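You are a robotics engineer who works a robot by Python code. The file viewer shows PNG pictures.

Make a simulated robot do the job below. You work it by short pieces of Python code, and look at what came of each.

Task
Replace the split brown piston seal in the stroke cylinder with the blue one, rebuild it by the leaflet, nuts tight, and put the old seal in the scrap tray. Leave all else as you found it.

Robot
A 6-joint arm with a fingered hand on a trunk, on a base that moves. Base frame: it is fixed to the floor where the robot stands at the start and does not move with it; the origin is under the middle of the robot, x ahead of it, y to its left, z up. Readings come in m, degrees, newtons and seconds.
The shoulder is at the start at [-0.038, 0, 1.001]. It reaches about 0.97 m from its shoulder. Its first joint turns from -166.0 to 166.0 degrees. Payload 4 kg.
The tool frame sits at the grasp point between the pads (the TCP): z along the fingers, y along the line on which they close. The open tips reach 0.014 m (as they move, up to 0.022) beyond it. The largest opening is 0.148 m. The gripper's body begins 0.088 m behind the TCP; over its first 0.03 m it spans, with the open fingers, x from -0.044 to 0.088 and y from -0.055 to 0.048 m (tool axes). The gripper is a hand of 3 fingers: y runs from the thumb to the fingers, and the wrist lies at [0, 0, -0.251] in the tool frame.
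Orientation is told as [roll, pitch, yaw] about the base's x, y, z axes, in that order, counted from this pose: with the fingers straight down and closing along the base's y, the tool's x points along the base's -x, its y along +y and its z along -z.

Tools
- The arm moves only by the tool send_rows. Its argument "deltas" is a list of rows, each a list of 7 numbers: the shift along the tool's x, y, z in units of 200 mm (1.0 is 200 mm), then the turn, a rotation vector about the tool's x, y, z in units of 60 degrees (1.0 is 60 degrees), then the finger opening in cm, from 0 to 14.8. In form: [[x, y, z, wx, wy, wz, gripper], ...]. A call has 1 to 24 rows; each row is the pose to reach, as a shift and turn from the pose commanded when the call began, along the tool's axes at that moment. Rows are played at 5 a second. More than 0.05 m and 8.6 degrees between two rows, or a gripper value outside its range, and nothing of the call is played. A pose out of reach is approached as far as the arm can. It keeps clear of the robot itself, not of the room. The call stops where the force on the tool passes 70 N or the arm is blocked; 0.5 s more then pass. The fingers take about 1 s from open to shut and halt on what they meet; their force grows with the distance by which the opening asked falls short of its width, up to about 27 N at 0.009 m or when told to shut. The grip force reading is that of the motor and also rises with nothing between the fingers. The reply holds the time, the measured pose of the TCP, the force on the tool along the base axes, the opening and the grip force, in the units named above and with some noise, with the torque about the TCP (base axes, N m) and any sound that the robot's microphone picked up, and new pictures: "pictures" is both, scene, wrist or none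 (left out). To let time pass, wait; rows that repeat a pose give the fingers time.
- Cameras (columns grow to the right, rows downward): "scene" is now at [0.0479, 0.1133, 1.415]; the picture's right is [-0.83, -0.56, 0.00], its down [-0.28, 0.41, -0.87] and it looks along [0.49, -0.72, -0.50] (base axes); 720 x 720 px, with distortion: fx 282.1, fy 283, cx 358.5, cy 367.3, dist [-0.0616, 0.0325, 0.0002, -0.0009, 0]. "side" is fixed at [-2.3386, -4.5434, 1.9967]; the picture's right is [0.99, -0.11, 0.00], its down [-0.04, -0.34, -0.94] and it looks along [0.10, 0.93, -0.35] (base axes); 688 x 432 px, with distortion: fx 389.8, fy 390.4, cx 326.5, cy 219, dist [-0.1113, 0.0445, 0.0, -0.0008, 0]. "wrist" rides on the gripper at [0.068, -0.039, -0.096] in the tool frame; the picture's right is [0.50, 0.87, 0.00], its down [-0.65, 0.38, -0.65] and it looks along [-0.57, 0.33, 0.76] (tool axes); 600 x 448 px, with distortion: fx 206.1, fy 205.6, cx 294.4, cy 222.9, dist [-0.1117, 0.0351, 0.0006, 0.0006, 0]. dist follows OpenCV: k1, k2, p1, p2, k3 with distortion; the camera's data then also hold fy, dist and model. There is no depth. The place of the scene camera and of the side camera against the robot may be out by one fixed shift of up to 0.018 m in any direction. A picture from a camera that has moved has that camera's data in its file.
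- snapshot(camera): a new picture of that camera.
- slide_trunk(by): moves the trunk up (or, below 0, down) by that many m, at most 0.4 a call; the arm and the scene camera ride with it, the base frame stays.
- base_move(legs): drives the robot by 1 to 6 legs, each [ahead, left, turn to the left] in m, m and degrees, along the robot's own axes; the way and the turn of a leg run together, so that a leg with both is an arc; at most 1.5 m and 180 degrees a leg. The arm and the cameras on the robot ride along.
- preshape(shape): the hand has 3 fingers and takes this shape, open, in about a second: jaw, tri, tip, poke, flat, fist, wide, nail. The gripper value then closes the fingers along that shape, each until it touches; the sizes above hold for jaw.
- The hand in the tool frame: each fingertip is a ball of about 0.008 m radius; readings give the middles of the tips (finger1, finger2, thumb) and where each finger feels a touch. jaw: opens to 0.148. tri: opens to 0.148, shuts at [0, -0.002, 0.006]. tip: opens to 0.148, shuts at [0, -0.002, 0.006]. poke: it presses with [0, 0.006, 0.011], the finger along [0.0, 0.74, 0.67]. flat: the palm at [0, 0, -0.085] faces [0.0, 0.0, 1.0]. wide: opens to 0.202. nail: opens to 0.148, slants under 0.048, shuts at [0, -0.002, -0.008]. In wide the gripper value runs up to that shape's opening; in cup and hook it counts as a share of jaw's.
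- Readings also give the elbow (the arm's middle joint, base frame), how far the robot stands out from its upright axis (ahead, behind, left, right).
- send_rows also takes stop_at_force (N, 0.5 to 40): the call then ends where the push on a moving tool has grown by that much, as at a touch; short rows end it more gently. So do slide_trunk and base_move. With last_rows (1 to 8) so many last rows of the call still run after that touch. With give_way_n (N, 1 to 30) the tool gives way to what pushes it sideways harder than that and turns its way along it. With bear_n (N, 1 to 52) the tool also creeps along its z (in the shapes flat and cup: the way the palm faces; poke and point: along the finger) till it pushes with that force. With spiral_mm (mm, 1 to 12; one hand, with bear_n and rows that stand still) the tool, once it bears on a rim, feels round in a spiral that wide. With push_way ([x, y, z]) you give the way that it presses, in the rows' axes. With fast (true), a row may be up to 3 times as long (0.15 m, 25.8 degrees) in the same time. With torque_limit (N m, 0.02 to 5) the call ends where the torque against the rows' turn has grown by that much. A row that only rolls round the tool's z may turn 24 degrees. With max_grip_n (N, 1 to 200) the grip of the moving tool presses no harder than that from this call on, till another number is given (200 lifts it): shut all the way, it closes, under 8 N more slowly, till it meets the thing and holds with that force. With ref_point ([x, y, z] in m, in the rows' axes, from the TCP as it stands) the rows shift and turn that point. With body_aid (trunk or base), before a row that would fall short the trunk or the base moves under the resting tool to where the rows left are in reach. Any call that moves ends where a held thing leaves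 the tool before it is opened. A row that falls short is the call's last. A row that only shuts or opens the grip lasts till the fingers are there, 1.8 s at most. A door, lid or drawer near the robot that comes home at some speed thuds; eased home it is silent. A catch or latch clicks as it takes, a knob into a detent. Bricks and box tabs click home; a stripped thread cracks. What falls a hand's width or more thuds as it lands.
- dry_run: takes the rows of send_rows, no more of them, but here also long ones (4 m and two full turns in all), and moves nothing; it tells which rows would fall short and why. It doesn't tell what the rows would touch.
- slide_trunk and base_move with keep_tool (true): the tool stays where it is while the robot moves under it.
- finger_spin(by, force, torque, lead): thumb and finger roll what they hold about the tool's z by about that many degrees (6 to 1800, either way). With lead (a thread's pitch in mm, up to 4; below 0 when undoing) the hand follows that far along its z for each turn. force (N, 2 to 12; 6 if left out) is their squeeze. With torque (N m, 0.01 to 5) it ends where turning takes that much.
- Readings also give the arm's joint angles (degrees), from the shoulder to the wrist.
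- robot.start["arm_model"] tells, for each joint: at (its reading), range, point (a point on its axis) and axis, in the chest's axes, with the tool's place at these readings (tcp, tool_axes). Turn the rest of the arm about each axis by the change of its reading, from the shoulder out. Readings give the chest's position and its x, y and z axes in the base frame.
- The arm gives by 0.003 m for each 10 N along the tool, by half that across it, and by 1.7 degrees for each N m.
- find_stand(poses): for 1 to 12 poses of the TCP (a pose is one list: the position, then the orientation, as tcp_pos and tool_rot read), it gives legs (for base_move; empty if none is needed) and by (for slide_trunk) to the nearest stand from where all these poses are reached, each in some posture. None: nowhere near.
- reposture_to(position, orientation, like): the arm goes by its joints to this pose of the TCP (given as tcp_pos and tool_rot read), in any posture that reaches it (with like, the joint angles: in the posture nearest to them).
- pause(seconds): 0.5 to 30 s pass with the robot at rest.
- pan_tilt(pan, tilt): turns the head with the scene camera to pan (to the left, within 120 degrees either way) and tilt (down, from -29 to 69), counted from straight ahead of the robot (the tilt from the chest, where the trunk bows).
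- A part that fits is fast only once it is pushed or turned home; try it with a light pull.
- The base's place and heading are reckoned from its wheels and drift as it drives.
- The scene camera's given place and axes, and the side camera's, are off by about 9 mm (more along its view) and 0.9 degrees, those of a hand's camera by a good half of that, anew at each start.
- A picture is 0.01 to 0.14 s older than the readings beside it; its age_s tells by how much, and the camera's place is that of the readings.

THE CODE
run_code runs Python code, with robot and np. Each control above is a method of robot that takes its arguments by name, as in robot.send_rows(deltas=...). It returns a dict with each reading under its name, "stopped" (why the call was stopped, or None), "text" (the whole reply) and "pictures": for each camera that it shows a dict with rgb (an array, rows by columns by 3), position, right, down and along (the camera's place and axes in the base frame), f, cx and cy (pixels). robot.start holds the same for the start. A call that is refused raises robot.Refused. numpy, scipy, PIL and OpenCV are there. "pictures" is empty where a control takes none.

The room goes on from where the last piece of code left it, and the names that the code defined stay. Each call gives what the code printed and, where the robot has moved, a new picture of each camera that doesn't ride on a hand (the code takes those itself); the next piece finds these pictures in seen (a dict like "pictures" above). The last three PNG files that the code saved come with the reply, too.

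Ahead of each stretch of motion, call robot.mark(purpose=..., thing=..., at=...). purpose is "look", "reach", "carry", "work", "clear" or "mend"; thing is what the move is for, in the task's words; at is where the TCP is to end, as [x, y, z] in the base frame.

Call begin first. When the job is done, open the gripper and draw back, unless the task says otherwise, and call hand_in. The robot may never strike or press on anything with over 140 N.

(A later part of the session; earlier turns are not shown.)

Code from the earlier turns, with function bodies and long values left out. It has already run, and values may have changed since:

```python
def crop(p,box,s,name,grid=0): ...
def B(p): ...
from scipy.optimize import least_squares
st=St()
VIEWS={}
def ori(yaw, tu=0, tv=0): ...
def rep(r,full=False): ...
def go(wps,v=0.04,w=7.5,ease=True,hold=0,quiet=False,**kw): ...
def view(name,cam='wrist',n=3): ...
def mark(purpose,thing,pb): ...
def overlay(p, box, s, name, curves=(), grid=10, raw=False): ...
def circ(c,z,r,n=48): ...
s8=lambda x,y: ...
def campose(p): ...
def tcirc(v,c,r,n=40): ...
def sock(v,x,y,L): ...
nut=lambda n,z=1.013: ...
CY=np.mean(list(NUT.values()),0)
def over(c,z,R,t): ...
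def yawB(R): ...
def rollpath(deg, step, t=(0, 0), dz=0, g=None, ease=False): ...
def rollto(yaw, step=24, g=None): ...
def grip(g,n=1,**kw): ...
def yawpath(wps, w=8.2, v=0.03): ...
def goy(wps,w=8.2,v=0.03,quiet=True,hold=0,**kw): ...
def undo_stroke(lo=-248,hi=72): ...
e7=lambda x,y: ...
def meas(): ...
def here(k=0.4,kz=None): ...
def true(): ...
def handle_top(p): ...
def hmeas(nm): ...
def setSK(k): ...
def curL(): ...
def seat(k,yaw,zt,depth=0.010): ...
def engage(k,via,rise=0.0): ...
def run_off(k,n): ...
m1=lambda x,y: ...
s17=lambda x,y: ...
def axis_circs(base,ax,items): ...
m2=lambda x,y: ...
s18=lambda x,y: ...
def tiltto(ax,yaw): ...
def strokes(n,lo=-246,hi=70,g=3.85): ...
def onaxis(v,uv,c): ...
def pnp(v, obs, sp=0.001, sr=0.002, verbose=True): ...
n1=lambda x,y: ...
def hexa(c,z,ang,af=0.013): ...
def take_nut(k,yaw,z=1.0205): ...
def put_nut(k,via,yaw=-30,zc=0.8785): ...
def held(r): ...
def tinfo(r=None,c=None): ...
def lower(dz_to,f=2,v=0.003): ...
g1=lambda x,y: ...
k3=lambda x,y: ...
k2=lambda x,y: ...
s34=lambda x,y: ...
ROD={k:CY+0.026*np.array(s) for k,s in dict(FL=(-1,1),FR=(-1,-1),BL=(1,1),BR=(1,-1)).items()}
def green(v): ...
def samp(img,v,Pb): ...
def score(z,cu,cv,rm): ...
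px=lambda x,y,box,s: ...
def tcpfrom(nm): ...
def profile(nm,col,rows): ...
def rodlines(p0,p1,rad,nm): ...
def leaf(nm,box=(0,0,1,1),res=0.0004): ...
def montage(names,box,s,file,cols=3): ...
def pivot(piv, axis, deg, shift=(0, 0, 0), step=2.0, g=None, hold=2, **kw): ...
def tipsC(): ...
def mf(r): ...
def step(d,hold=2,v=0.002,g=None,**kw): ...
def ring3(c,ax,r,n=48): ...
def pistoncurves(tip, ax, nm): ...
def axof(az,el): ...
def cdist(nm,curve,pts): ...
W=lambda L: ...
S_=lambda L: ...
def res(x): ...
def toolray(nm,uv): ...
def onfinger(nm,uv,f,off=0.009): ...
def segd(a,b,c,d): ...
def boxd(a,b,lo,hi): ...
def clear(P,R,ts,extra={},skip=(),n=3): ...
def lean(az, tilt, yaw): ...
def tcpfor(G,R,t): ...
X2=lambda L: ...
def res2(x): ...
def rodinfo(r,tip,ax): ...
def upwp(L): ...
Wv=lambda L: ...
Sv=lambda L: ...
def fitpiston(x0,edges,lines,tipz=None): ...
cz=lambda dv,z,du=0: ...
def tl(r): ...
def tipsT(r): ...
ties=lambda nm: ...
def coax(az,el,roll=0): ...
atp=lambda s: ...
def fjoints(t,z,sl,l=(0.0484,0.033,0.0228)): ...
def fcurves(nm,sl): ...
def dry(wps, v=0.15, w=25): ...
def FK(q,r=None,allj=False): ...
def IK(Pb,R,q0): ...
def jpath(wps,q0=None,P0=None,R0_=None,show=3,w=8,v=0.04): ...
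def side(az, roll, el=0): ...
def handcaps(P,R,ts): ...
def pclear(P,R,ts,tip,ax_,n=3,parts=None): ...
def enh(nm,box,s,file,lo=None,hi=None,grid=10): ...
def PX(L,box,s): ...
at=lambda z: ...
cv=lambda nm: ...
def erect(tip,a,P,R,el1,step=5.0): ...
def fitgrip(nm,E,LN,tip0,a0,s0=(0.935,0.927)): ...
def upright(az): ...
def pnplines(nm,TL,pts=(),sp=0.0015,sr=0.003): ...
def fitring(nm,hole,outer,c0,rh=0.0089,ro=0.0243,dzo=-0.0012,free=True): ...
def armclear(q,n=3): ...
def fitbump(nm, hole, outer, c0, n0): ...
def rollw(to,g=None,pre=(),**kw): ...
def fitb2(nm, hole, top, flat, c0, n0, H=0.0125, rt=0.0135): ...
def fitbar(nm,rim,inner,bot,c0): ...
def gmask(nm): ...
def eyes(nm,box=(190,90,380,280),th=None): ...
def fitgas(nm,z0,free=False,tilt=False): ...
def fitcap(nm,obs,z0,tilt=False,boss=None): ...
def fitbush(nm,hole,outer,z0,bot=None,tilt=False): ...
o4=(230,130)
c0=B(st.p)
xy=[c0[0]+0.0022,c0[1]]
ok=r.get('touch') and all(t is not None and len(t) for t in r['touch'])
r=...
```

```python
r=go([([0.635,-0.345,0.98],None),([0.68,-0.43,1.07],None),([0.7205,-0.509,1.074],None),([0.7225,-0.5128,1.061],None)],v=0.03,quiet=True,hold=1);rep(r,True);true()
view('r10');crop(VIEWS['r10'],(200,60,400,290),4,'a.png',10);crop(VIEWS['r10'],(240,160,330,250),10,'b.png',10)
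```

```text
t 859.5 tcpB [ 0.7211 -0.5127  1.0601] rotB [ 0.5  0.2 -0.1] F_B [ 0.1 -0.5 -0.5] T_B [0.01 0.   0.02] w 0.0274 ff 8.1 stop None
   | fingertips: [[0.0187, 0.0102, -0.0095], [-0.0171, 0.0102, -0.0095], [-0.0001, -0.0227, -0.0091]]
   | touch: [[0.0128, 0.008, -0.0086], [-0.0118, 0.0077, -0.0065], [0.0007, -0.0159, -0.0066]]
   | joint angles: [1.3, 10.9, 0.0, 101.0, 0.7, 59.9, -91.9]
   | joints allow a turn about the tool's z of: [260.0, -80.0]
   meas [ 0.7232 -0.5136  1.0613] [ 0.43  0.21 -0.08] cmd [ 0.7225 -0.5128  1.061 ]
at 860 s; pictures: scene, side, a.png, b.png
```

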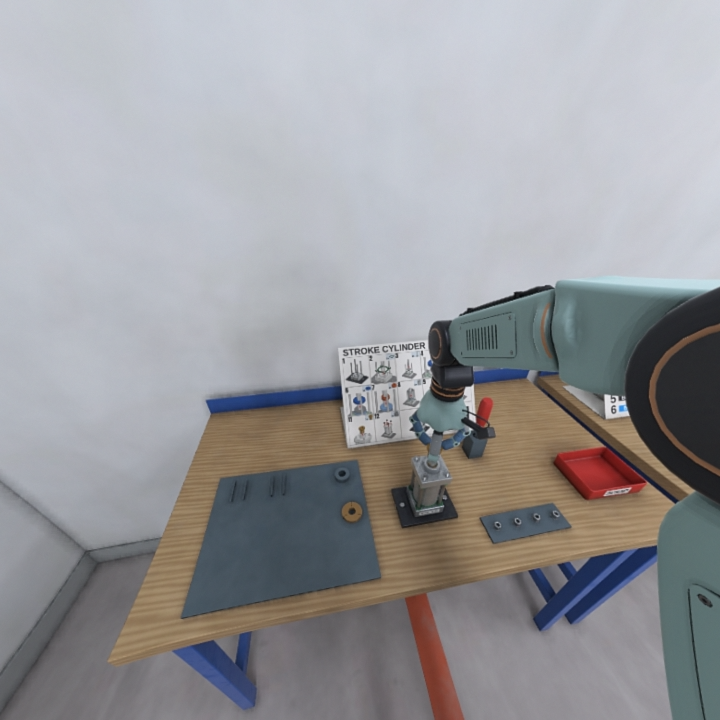

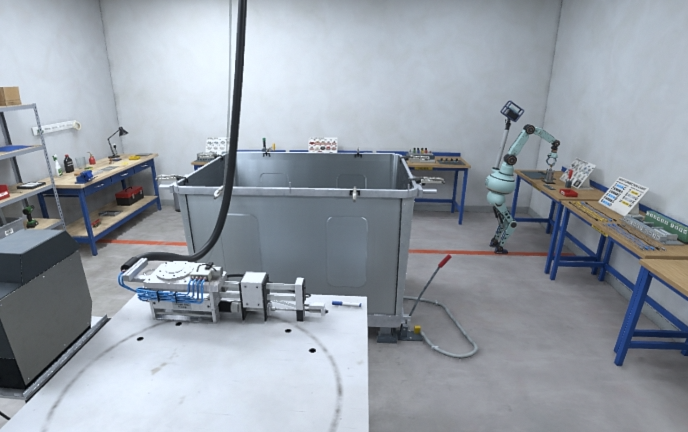

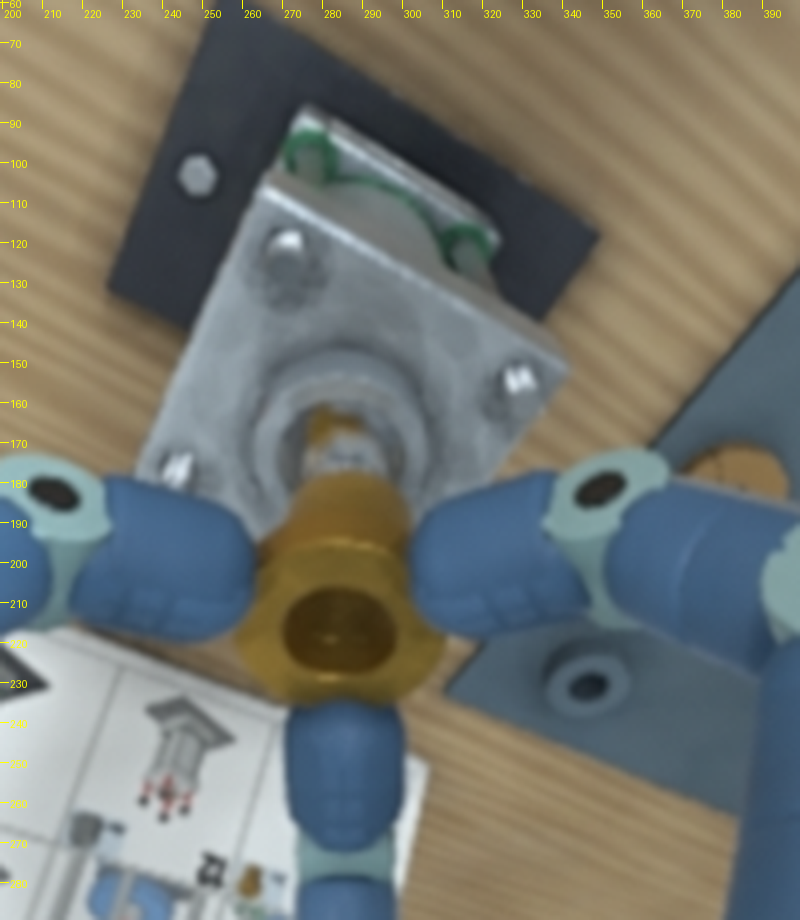

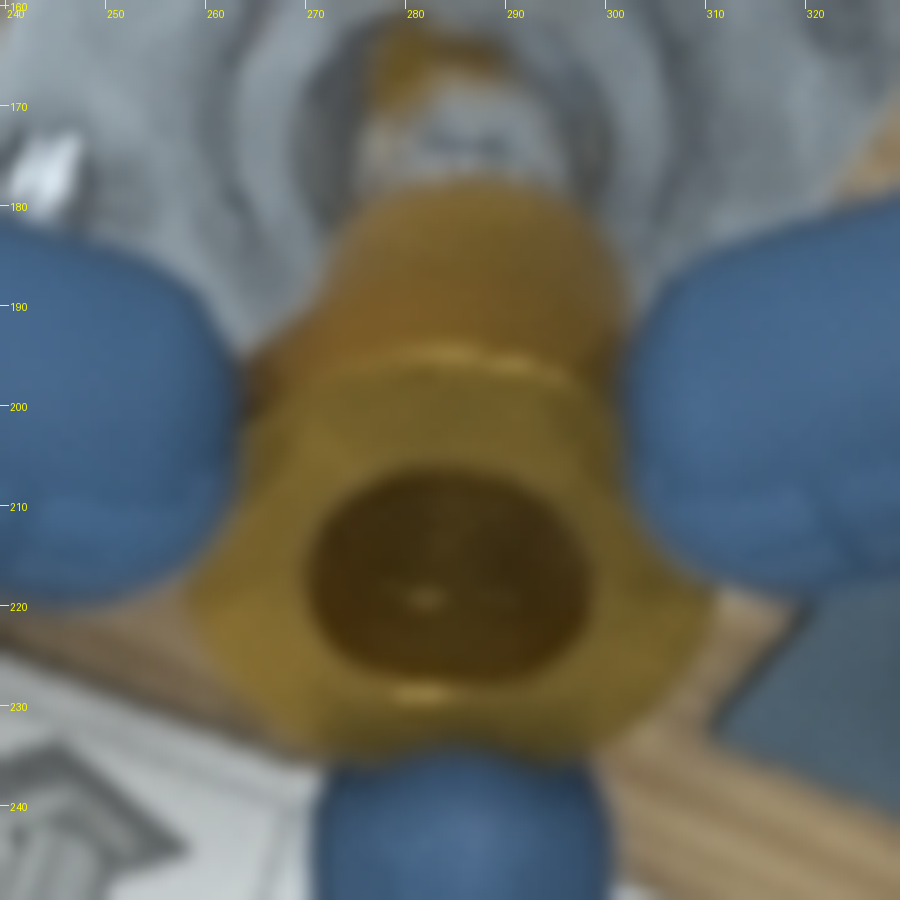

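```python
o3=(200,60)
q=PX([(601,235),(106,286),(197,176),(288,268),(524,397)],o3,4)
pnp('r10',[('plFL',q[0]),('plBR',q[1]),('boltR',q[2]),([*ROD['FR'],1.012],q[3]),([*ROD['FL'],1.012],q[4])])
o4=(240,160)
x=fitbush('r10',PX([(305,580),(445,465),(594,585),(450,688),(345,500),(555,500),(345,658),(555,660)],o4,10),PX([(183,595),(450,347),(718,610),(240,715),(660,715),(330,368),(560,378)],o4,10),1.069,bot=PX([(470,175),(370,210),(325,270),(570,205),(620,270)],o4,10),tilt=True)
a_=np.array([x[3],x[4],1.]);a_/=np.linalg.norm(a_);print('bottom',x[:3]-a_*0.0305)
overlay('r10',(240,140,330,250),9,'a.png',[ring3(x[:3],a_,0.0162),ring3(x[:3]-a_*0.0305,a_,0.0115),circ(CY,1.031,0.008),circ(CY,1.0168,0.0122),circ(CY,1.0168,0.017)])
```

```text
r10 dv [ 0.3  0.1 -1.3] [0.08 0.09 0.07] res [[-0.0, -0.2], [0.1, -0.1], [0.4, -0.0], [-0.6, -0.1], [0.2, 1.3]]
r10 top [ 0.723  -0.5137  1.0695] tilt [-0.5 -2.9] rh 0.0086 res 0.27 rel [-0.0002  0.0005  0.0068] TCP [ 0.7232 -0.5142  1.0627]
bottom [ 0.7232 -0.5122  1.039 ]
at 860 s; pictures: a.png
```

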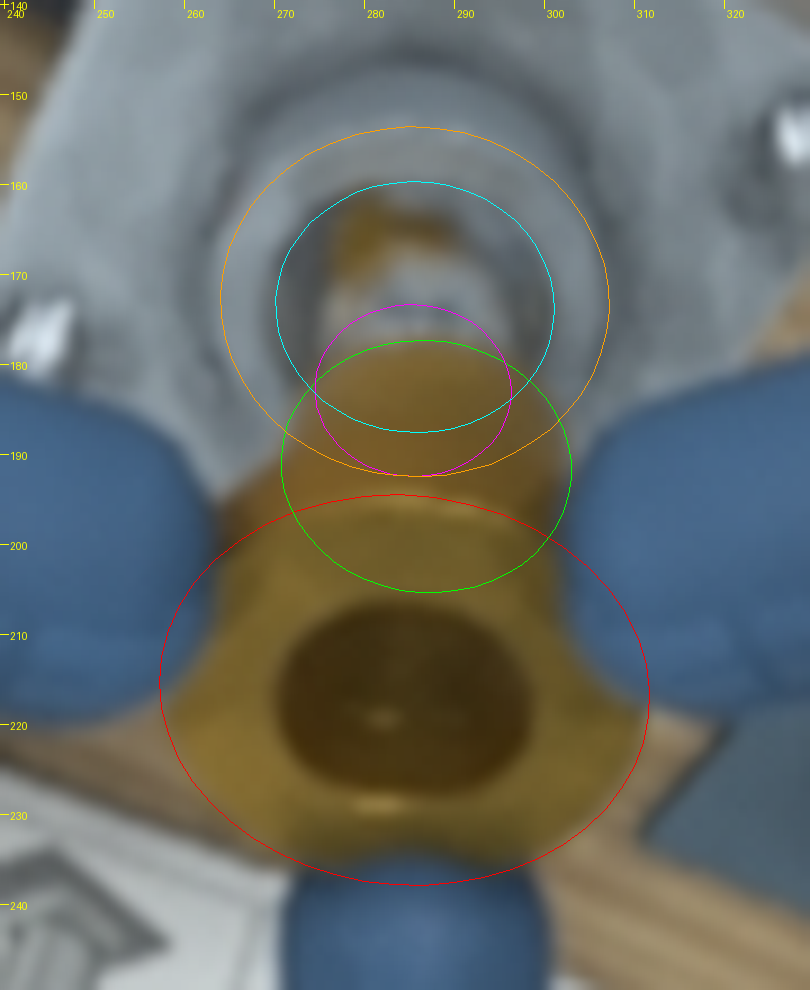

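```python
c0=B(st.p);xy=[c0[0]-0.0018,c0[1]-0.0014]
r=go([([*xy,1.058],ori(0,0,-2.5))],v=0.002,w=1.5,ease=False,quiet=True,hold=1);true()
view('r11')
r=go([([*xy,1.043],None)],v=0.002,ease=False,stop_at_force=2,quiet=True);rep(r);true()
view('r12');montage(['r11','r12'],(240,140,330,250),7,'a.png',2)
```

```text
meas [ 0.7212 -0.5145  1.0589] [-2.17  0.02 -0.13] cmd [ 0.7207 -0.5142  1.058 ]
t 862.3 tcpB [ 0.7184 -0.5151  1.0436] rotB [-2.2  0.  -0.3] F_B [ 0.6 -0.9 -0.9] T_B [-0.02 -0.    0.05] w 0.028 ff 8.1 stop None
   | touch: [[0.0122, 0.0085, -0.0072], [-0.012, 0.0088, -0.0047], [0.002, -0.0171, -0.003]]
   | joints allow a turn about the tool's z of: [260.0, -80.0]
   meas [ 0.7199 -0.5149  1.0443] [-2.21  0.06 -0.18] cmd [ 0.7207 -0.5142  1.043 ]
at 862 s; pictures: scene, side, a.png
```

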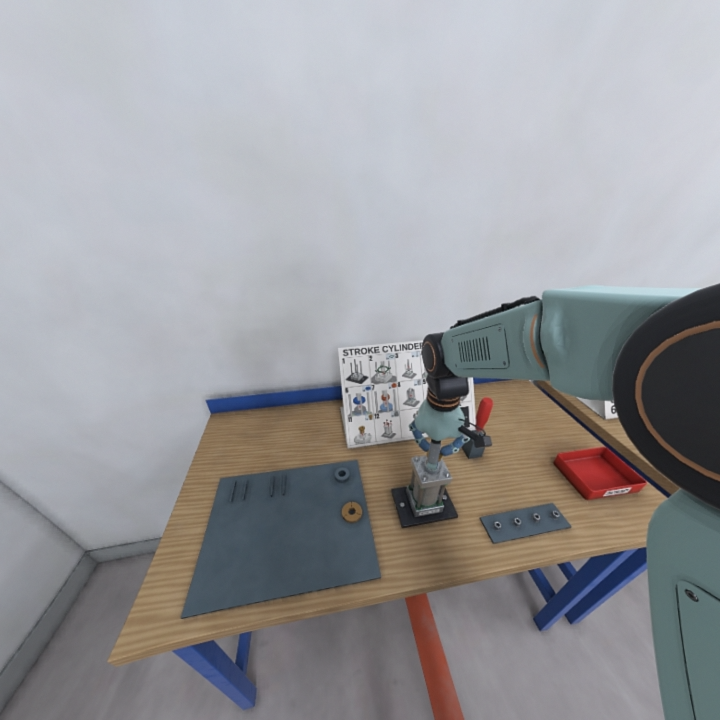

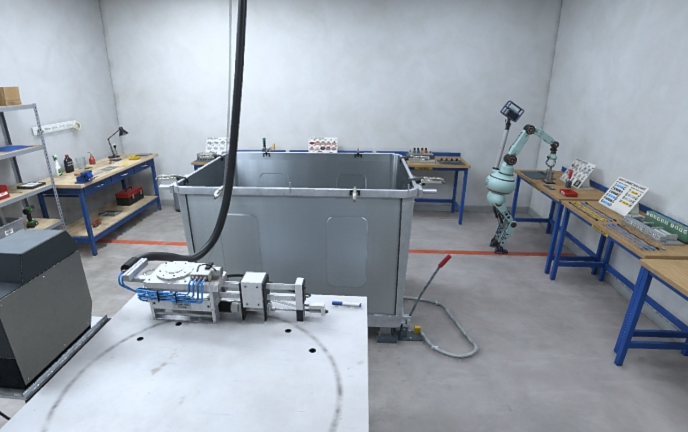

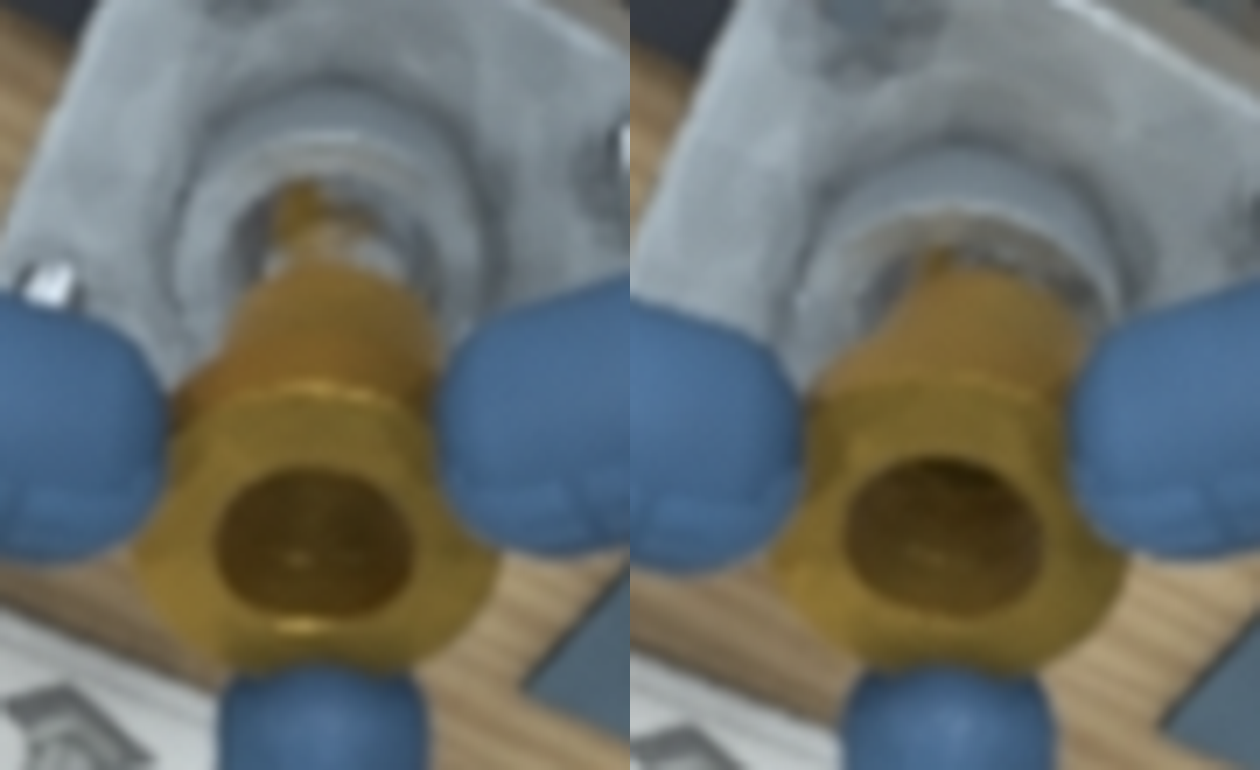

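```python
crop(VIEWS['r12'],(200,60,400,290),4,'a.png',10);crop(VIEWS['r12'],(240,160,330,250),10,'b.png',10)
```

```text
at 862 s; pictures: a.png, b.png
```

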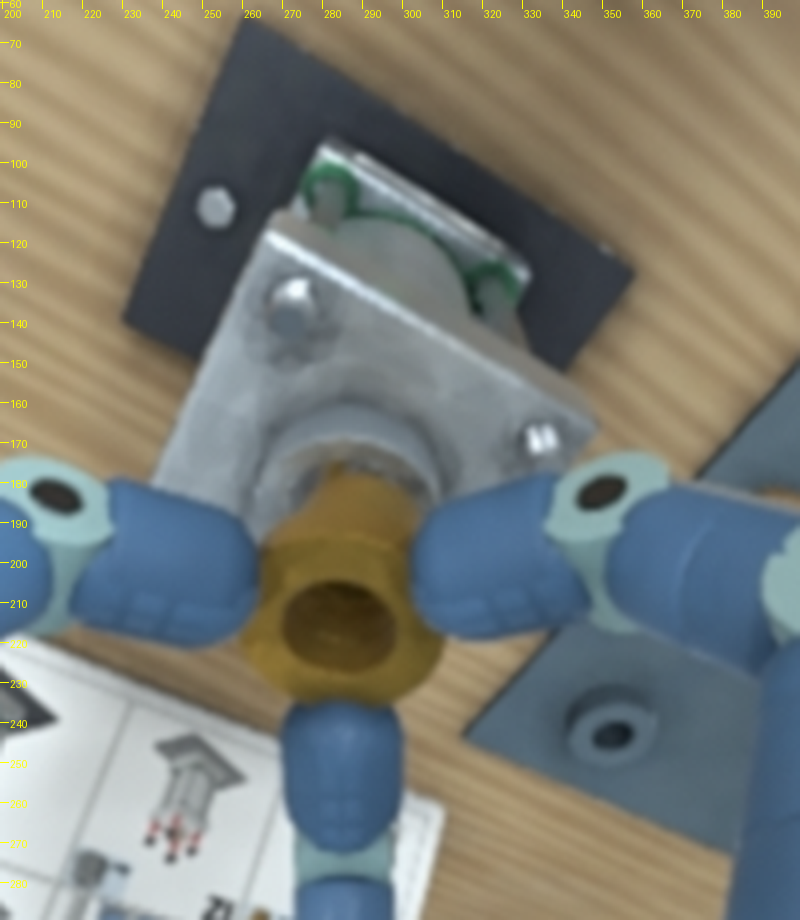

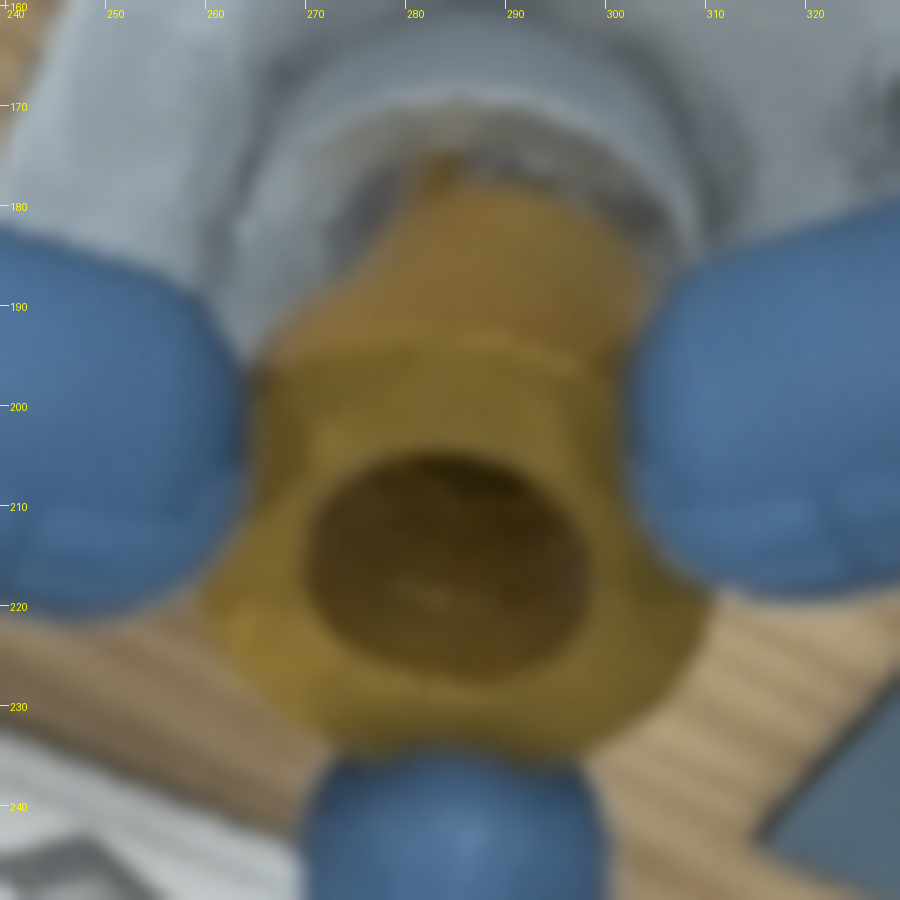

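```python
q=PX([(637,272),(121,319),(216,207),(288,322),(243,13)],o3,4)
pnp('r12',[('plFL',q[0]),('plBR',q[1]),('boltR',q[2]),([*ROD['FR'],1.012],q[3]),('plFR',q[4])])
x=fitbush('r12',PX([(305,565),(440,451),(592,580),(470,684),(345,485),(545,490),(350,645),(565,650)],o4,10),PX([(197,600),(450,338),(716,600),(250,705),(660,712),(330,352),(560,365)],o4,10),1.051,bot=PX([(500,183),(580,205),(640,270),(385,225)],o4,10),tilt=True)
a_=np.array([x[3],x[4],1.]);a_/=np.linalg.norm(a_);print('bottom',x[:3]-a_*0.0305)
overlay('r12',(240,140,330,250),9,'a.png',[ring3(x[:3],a_,0.0162),ring3(x[:3]-a_*0.0305,a_,0.0115),circ(CY,1.031,0.008),circ(CY,1.0168,0.0122),circ(CY,1.0168,0.017)])
```

```text
r12 dv [-1.1 -0.7 -0.1] [ 0.   -0.04  0.03] res [[-0.1, 0.1], [-0.1, -0.2], [0.0, 0.3], [-0.1, -0.1], [0.2, -0.1]]
r12 top [ 0.7201 -0.5152  1.05  ] tilt [-0.7 -4.1] rh 0.0086 res 0.25 rel [-0.0003  0.0006  0.0062] TCP [ 0.7204 -0.5158  1.0438]
bottom [ 0.7205 -0.513   1.0195]
at 862 s; pictures: a.png
```

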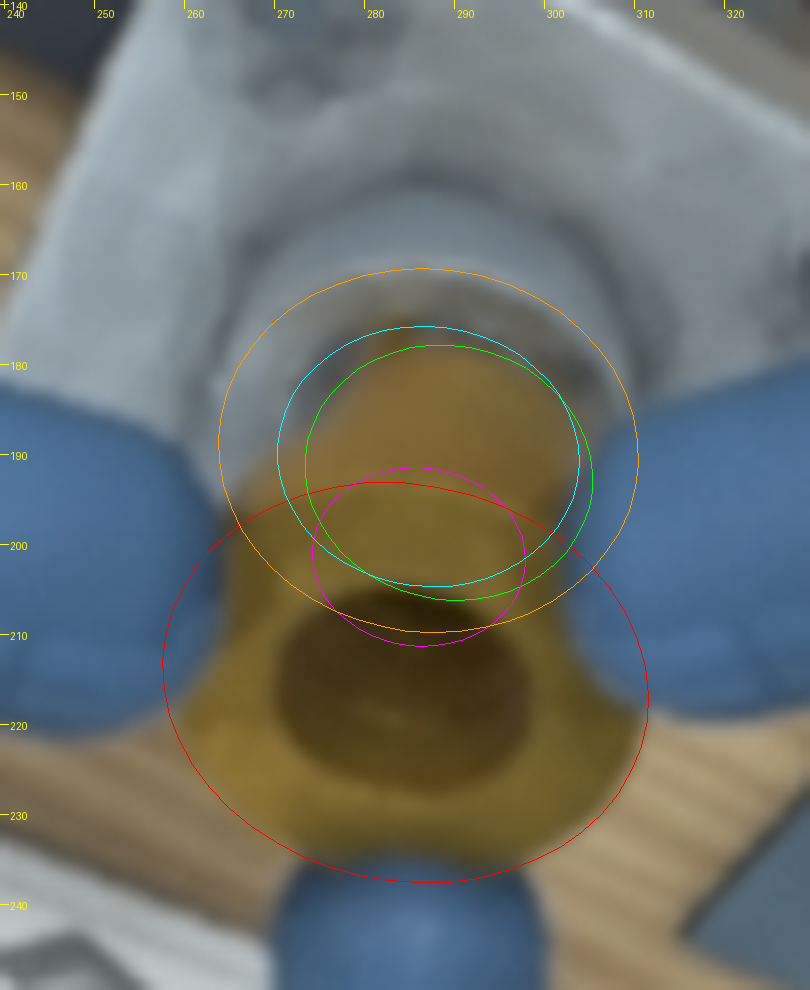

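```python
c0=B(st.p);xy=[c0[0]+0.0014,c0[1]+0.0010]
r=go([([*xy,1.0415],None),([*xy,1.030],None)],v=0.0018,ease=False,stop_at_force=3,quiet=True);rep(r);true()
view('r13')
if not r['stopped']:
    r=go([([*xy,1.014],None)],v=0.002,ease=False,stop_at_force=4,quiet=True);rep(r,True);true()
view('r14');montage(['r13','r14','B8'],(230,140,340,260),4.4,'a.png',3)
```

```text
t 864.0 tcpB [ 0.7191 -0.5146  1.0391] rotB [-2.2  0.  -0.3] F_B [ 1.1 -0.7  0.3] T_B [0.01 0.01 0.02] w 0.0282 ff 8.2 stop stopped in row 6: the force on the tool changed by as much as was asked; the commanded pose now lies on the row's line, as far along as the tool got
   | touch: [[0.0136, 0.007, -0.007], [-0.0126, 0.0092, -0.0049], [0.0016, -0.0156, -0.0042]]
   | joints allow a turn about the tool's z of: [260.0, -80.0]
   | stopped in row 6: the force on the tool changed by as much as was asked; the commanded pose now lies on the row's line, as far along as the tool got
   meas [ 0.7208 -0.5153  1.0403] [-2.23 -0.01 -0.18] cmd [ 0.7221 -0.5132  1.0391]
at 864 s; pictures: scene, side, a.png
```

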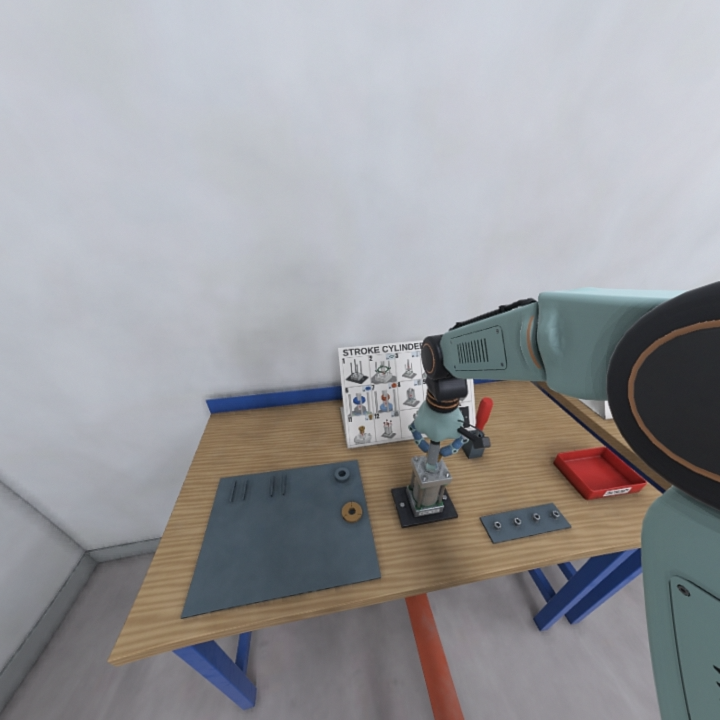

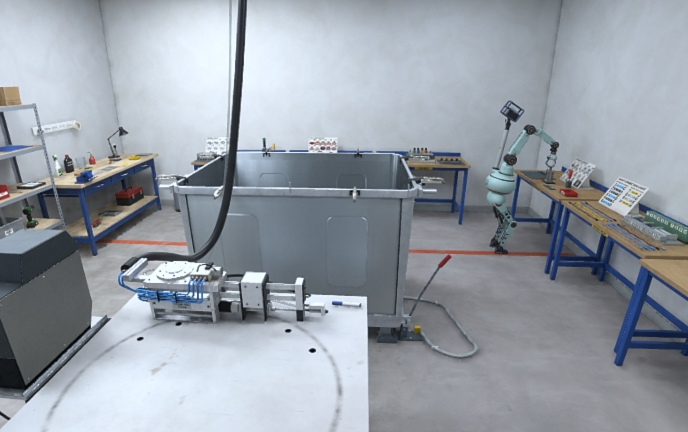

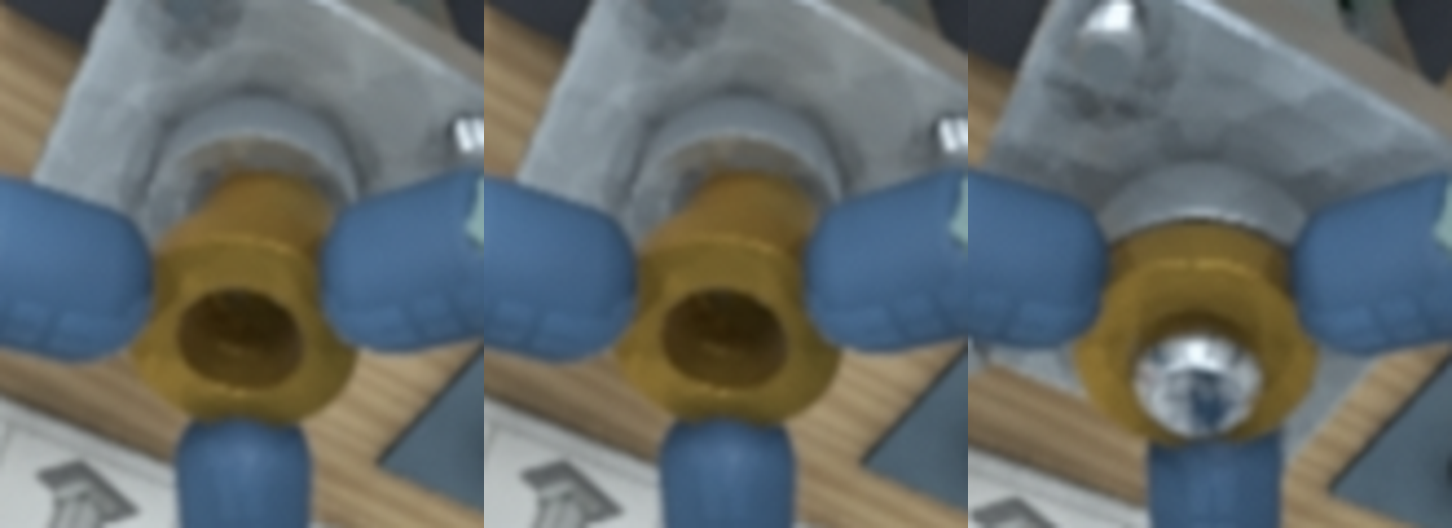

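```python
mark('work','brass bush',[0.7215,-0.5135,1.017])
c0=B(st.p)
r=pivot([c0[0],c0[1],1.026],[-0.98,-0.2,0],4.0,shift=(0,0.0003,0.0003),step=1.0,hold=1);rep(r);true()
view('r15')
r=go([(B(st.p)+[0,0,-0.008],None)],v=0.0016,ease=False,stop_at_force=3,quiet=True);rep(r);true()
view('r16');montage(['r14','r15','r16'],(230,140,340,260),4.4,'a.png',3)
```

```text
t 865.1 tcpB [ 0.72   -0.5128  1.04  ] rotB [-6.1 -1.  -0.1] F_B [-0.1 -1.3  0.7] T_B [-0.    0.01 -0.03] w 0.0279 ff 7.6 stop None
   | touch: [[0.0132, 0.0074, -0.0076], [-0.0125, 0.0094, -0.0051], [0.0025, -0.0178, -0.0028]]
   | joints allow a turn about the tool's z of: [250.0, -90.0]
   meas [ 0.7213 -0.5131  1.0411] [-6.06 -1.01 -0.04] cmd [ 0.7219 -0.512   1.0394]
t 866.2 tcpB [ 0.7201 -0.5133  1.0396] rotB [-6.  -1.  -0.1] F_B [-0.1 -0.5  0.5] T_B [-0.02  0.01  0.  ] w 0.0279 ff 8.4 stop stopped in row 3: the force on the tool changed by as much as was asked; the commanded pose now lies on the row's line, as far along as the tool got
   | touch: [[0.013, 0.0088, -0.0069], [-0.0127, 0.0086, -0.0062], [0.0022, -0.0164, -0.0029]]
   | joints allow a turn about the tool's z of: [250.0, -90.0]
   | stopped in row 3: the force on the tool changed by as much as was asked; the commanded pose now lies on the row's line, as far along as the tool got
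   meas [ 0.7214 -0.5136  1.0408] [-6.   -0.98 -0.06] cmd [ 0.7219 -0.512   1.0394]
at 866 s; pictures: scene, side, a.png
```

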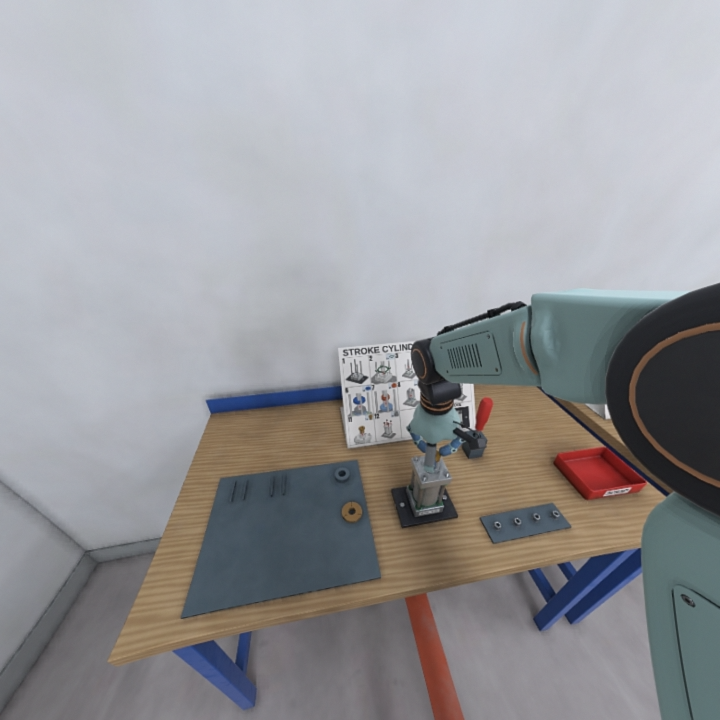

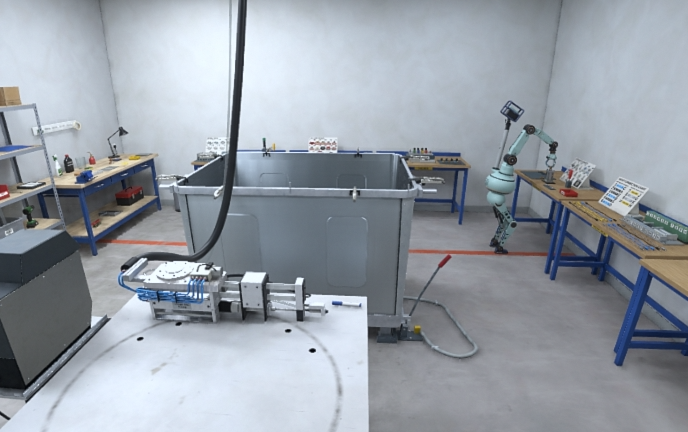

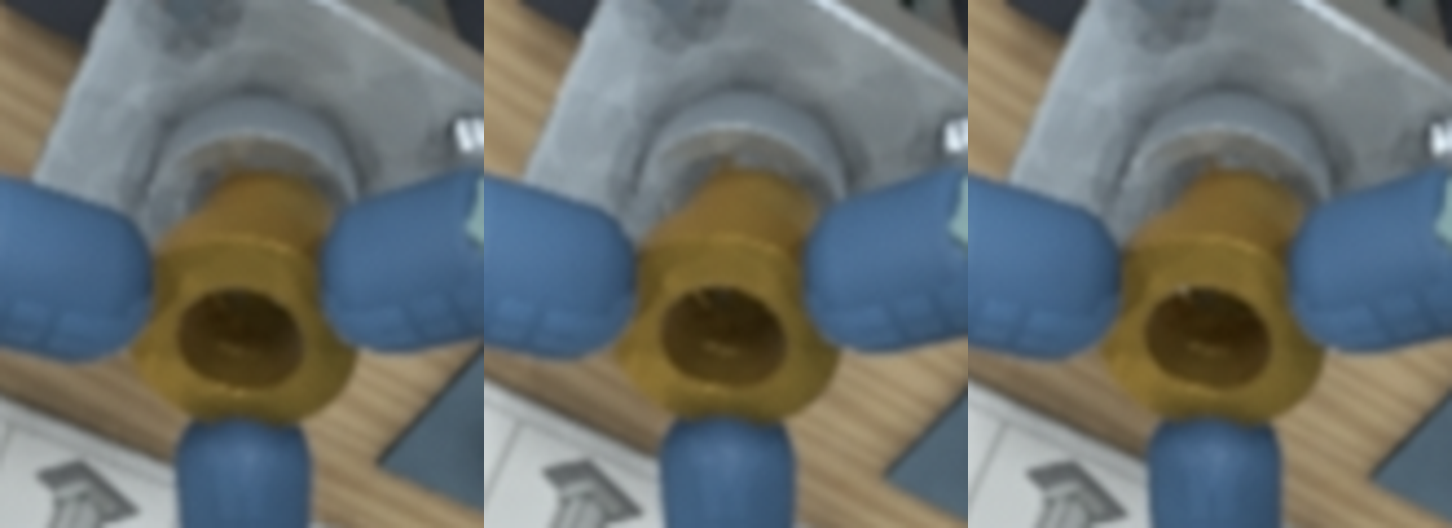

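```python
view('r16',n=8)
enh('r16',(255,155,320,235),11,'a.png');crop(VIEWS['r16'],(200,60,400,290),4,'b.png',10)
enh('r6',(250,145,320,215),11,'c.png')
```

```text
at 866 s; pictures: a.png, b.png, c.png
```

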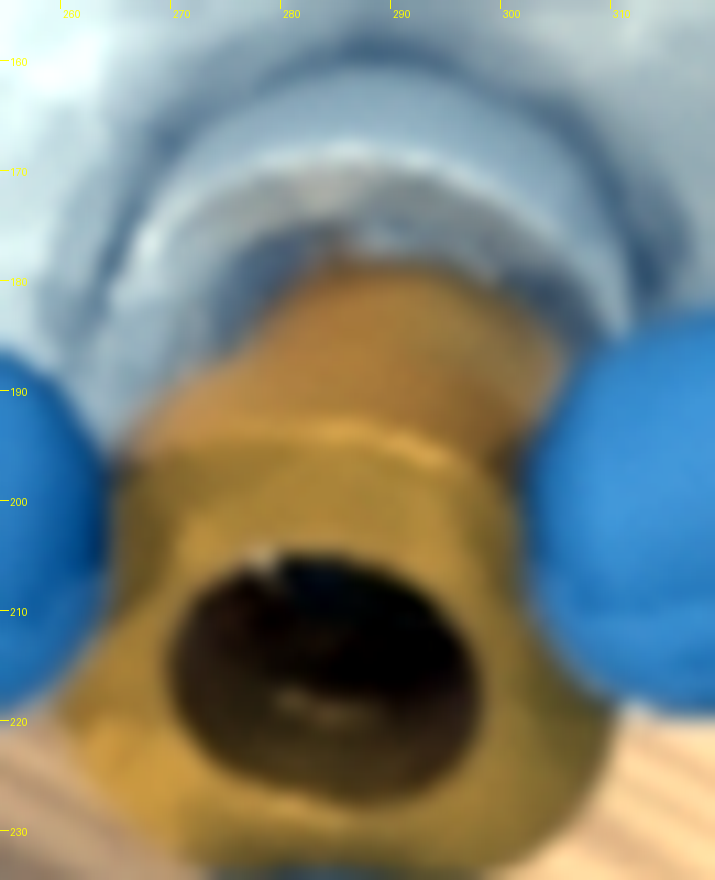

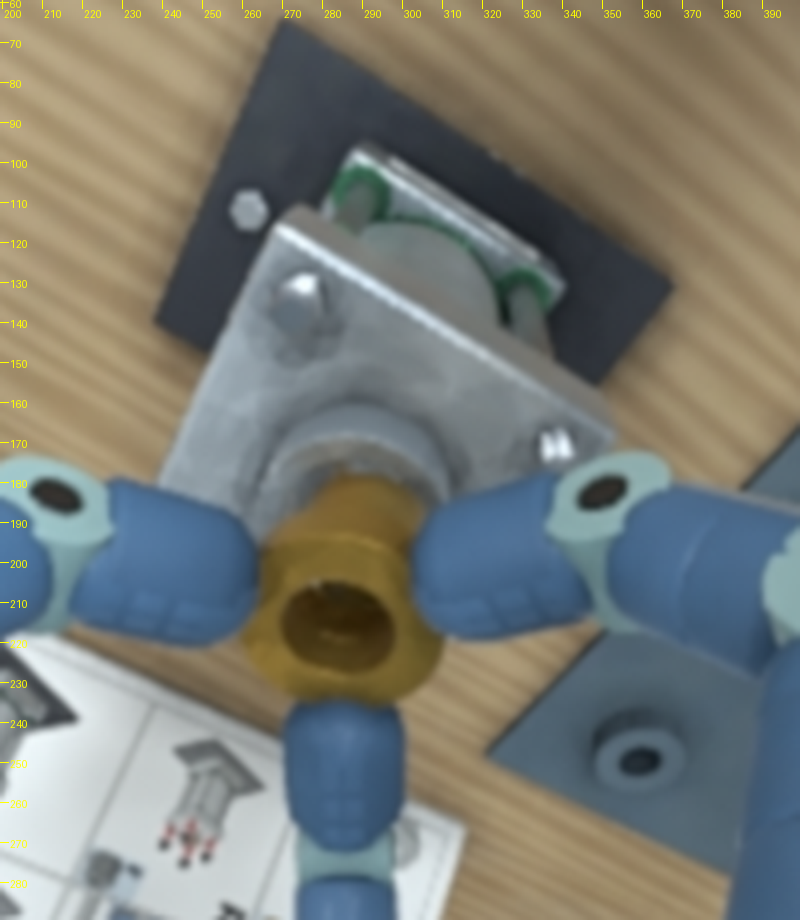

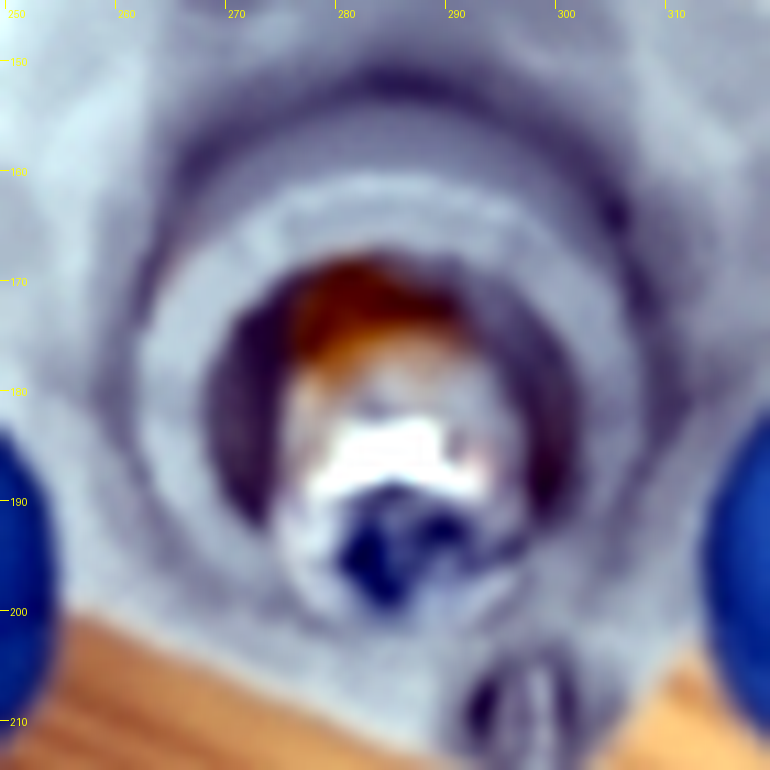

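```python
q=PX([(676,286),(153,321),(248,210),(298,318),(283,17)],o3,4)
pnp('r16',[('plFL',q[0]),('plBR',q[1]),('boltR',q[2]),([*ROD['FR'],1.012],q[3]),('plFR',q[4])])
o5=(255,155)
def fitc(nm,pts,r,z,c0=CY,rfree=False):
    s=least_squares(lambda x:np.r_[cdist(nm,circ(x[:2],z,x[2],120),pts),(x[2]-r)/(0.002 if rfree else 0.0001)],[*c0,r],x_scale=0.001);print(nm,s.x,np.abs(s.fun).mean().round(2));return s.x
print('boss outer');fitc('r16',PX([(110,300),(150,225),(230,170),(340,140),(450,158),(540,205),(615,290)],o5,11),0.0168,1.0168)
print('bore');fitc('r16',PX([(205,330),(230,265),(290,230),(370,218),(470,235),(550,280),(590,330)],o5,11),0.0123,1.0168)
print('bush bottom');fitc('r16',PX([(265,330),(320,280),(400,260),(480,280),(530,315),(565,355)],o5,11),0.0113,1.0168)
x=fitbush('r16',PX([(166,660),(310,552),(482,695),(360,808),(205,590),(420,595),(215,755),(450,770)],o5,11),PX([(55,710),(320,422),(615,720),(115,815),(540,845),(200,435),(440,460)],o5,11),1.047,tilt=True)
o6=(250,145)
print('r6 bore');fitc('r6',PX([(203,410),(235,315),(380,248),(530,310),(583,430),(555,525),(235,510)],o6,11),0.0123,1.0168,rfree=True)
print('r6 rod');fitc('r6',PX([(272,530),(300,595),(395,635),(490,605),(530,520)],o6,11),0.008,1.029,rfree=True)
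overlay('r16',(255,155,320,235),11,'a.png',[circ(CY,1.0168,0.0123),circ(CY,1.0168,0.0168),circ(CY,1.031,0.007)])
```

```text
r16 dv [-1.2 -0.7  0.4] [0.04 0.1  0.05] res [[-0.1, -0.1], [0.3, -0.4], [0.6, 0.4], [-0.6, 0.0], [0.1, -0.0]]
boss outer
r16 [ 0.7201 -0.5157  0.0168] 0.28
bore
r16 [ 0.7192 -0.5141  0.0123] 0.6
bush bottom
r16 [ 0.721  -0.512   0.0113] 0.15
r16 top [ 0.7215 -0.5139  1.0461] tilt [ 1.1 -2.3] rh 0.0086 res 0.29 rel [-0.0003  0.0007  0.0057] TCP [ 0.7218 -0.5146  1.0404]
r6 bore
r6 [ 0.7219 -0.5158  0.0129] 0.36
r6 rod
r6 [ 0.7219 -0.5151  0.0081] 0.05
at 866 s; pictures: a.png
```

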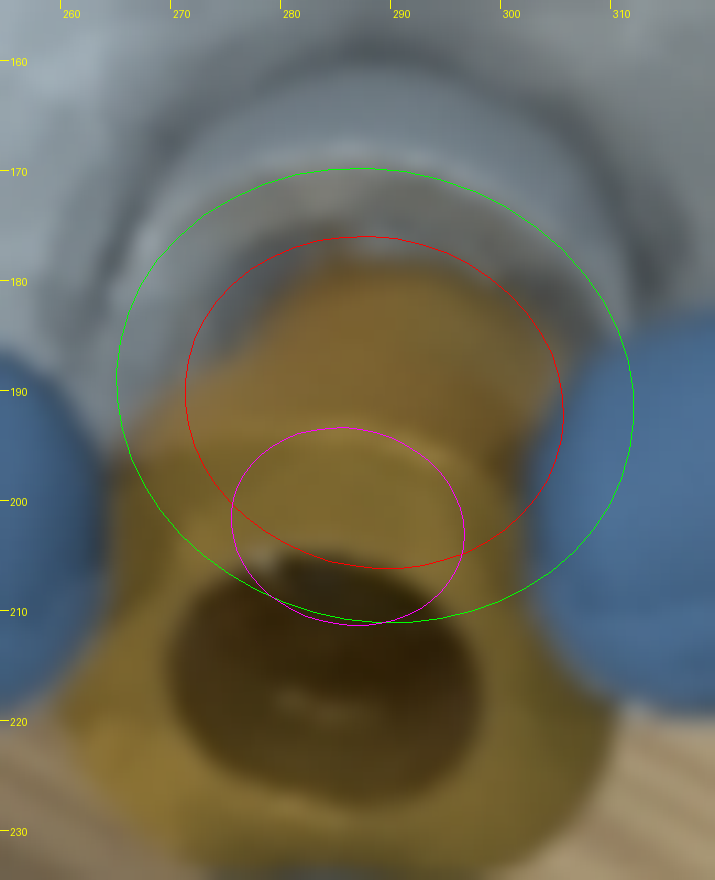

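```python
c0=B(st.p);xy=[c0[0]-0.0003,c0[1]-0.0024]
r=go([([c0[0],c0[1]-0.0008,c0[2]+0.0006],None),([*xy,c0[2]+0.0003],None)],v=0.0012,ease=False,quiet=True,hold=1);rep(r);true()
view('r17')
r=go([([*xy,1.031],None)],v=0.0016,ease=False,stop_at_force=3,quiet=True);rep(r);true()
view('r18');montage(['r16','r17','r18'],(245,150,330,240),5.7,'a.png',3)
```

```text
t 867.2 tcpB [ 0.7217 -0.514   1.0398] rotB [-6.  -1.  -0.1] F_B [ 0.2  0.1 -0.2] T_B [-0.04  0.    0.  ] w 0.0277 ff 9.0 stop None
   | touch: [[0.0127, 0.0083, -0.0057], [-0.0109, 0.0086, -0.0057], [0.002, -0.0166, -0.0028]]
   | joints allow a turn about the tool's z of: [250.0, -90.0]
   meas [ 0.7219 -0.5147  1.0406] [-6.02 -0.96 -0.11] cmd [ 0.7216 -0.5144  1.0397]
t 868.8 tcpB [ 0.7208 -0.5147  1.0309] rotB [-6.  -1.  -0.1] F_B [-0.2 -0.2 -1.4] T_B [-0.    0.02 -0.01] w 0.028 ff 7.7 stop None
   | touch: [[0.0127, 0.0084, -0.0063], [-0.0115, 0.0089, -0.0048], [0.0019, -0.0163, -0.0028]]
   | joints allow a turn about the tool's z of: [250.0, -90.0]
   meas [ 0.7213 -0.5157  1.0318] [-6.06 -0.94 -0.02] cmd [ 0.7216 -0.5144  1.031 ]
at 869 s; pictures: scene, side, a.png
```

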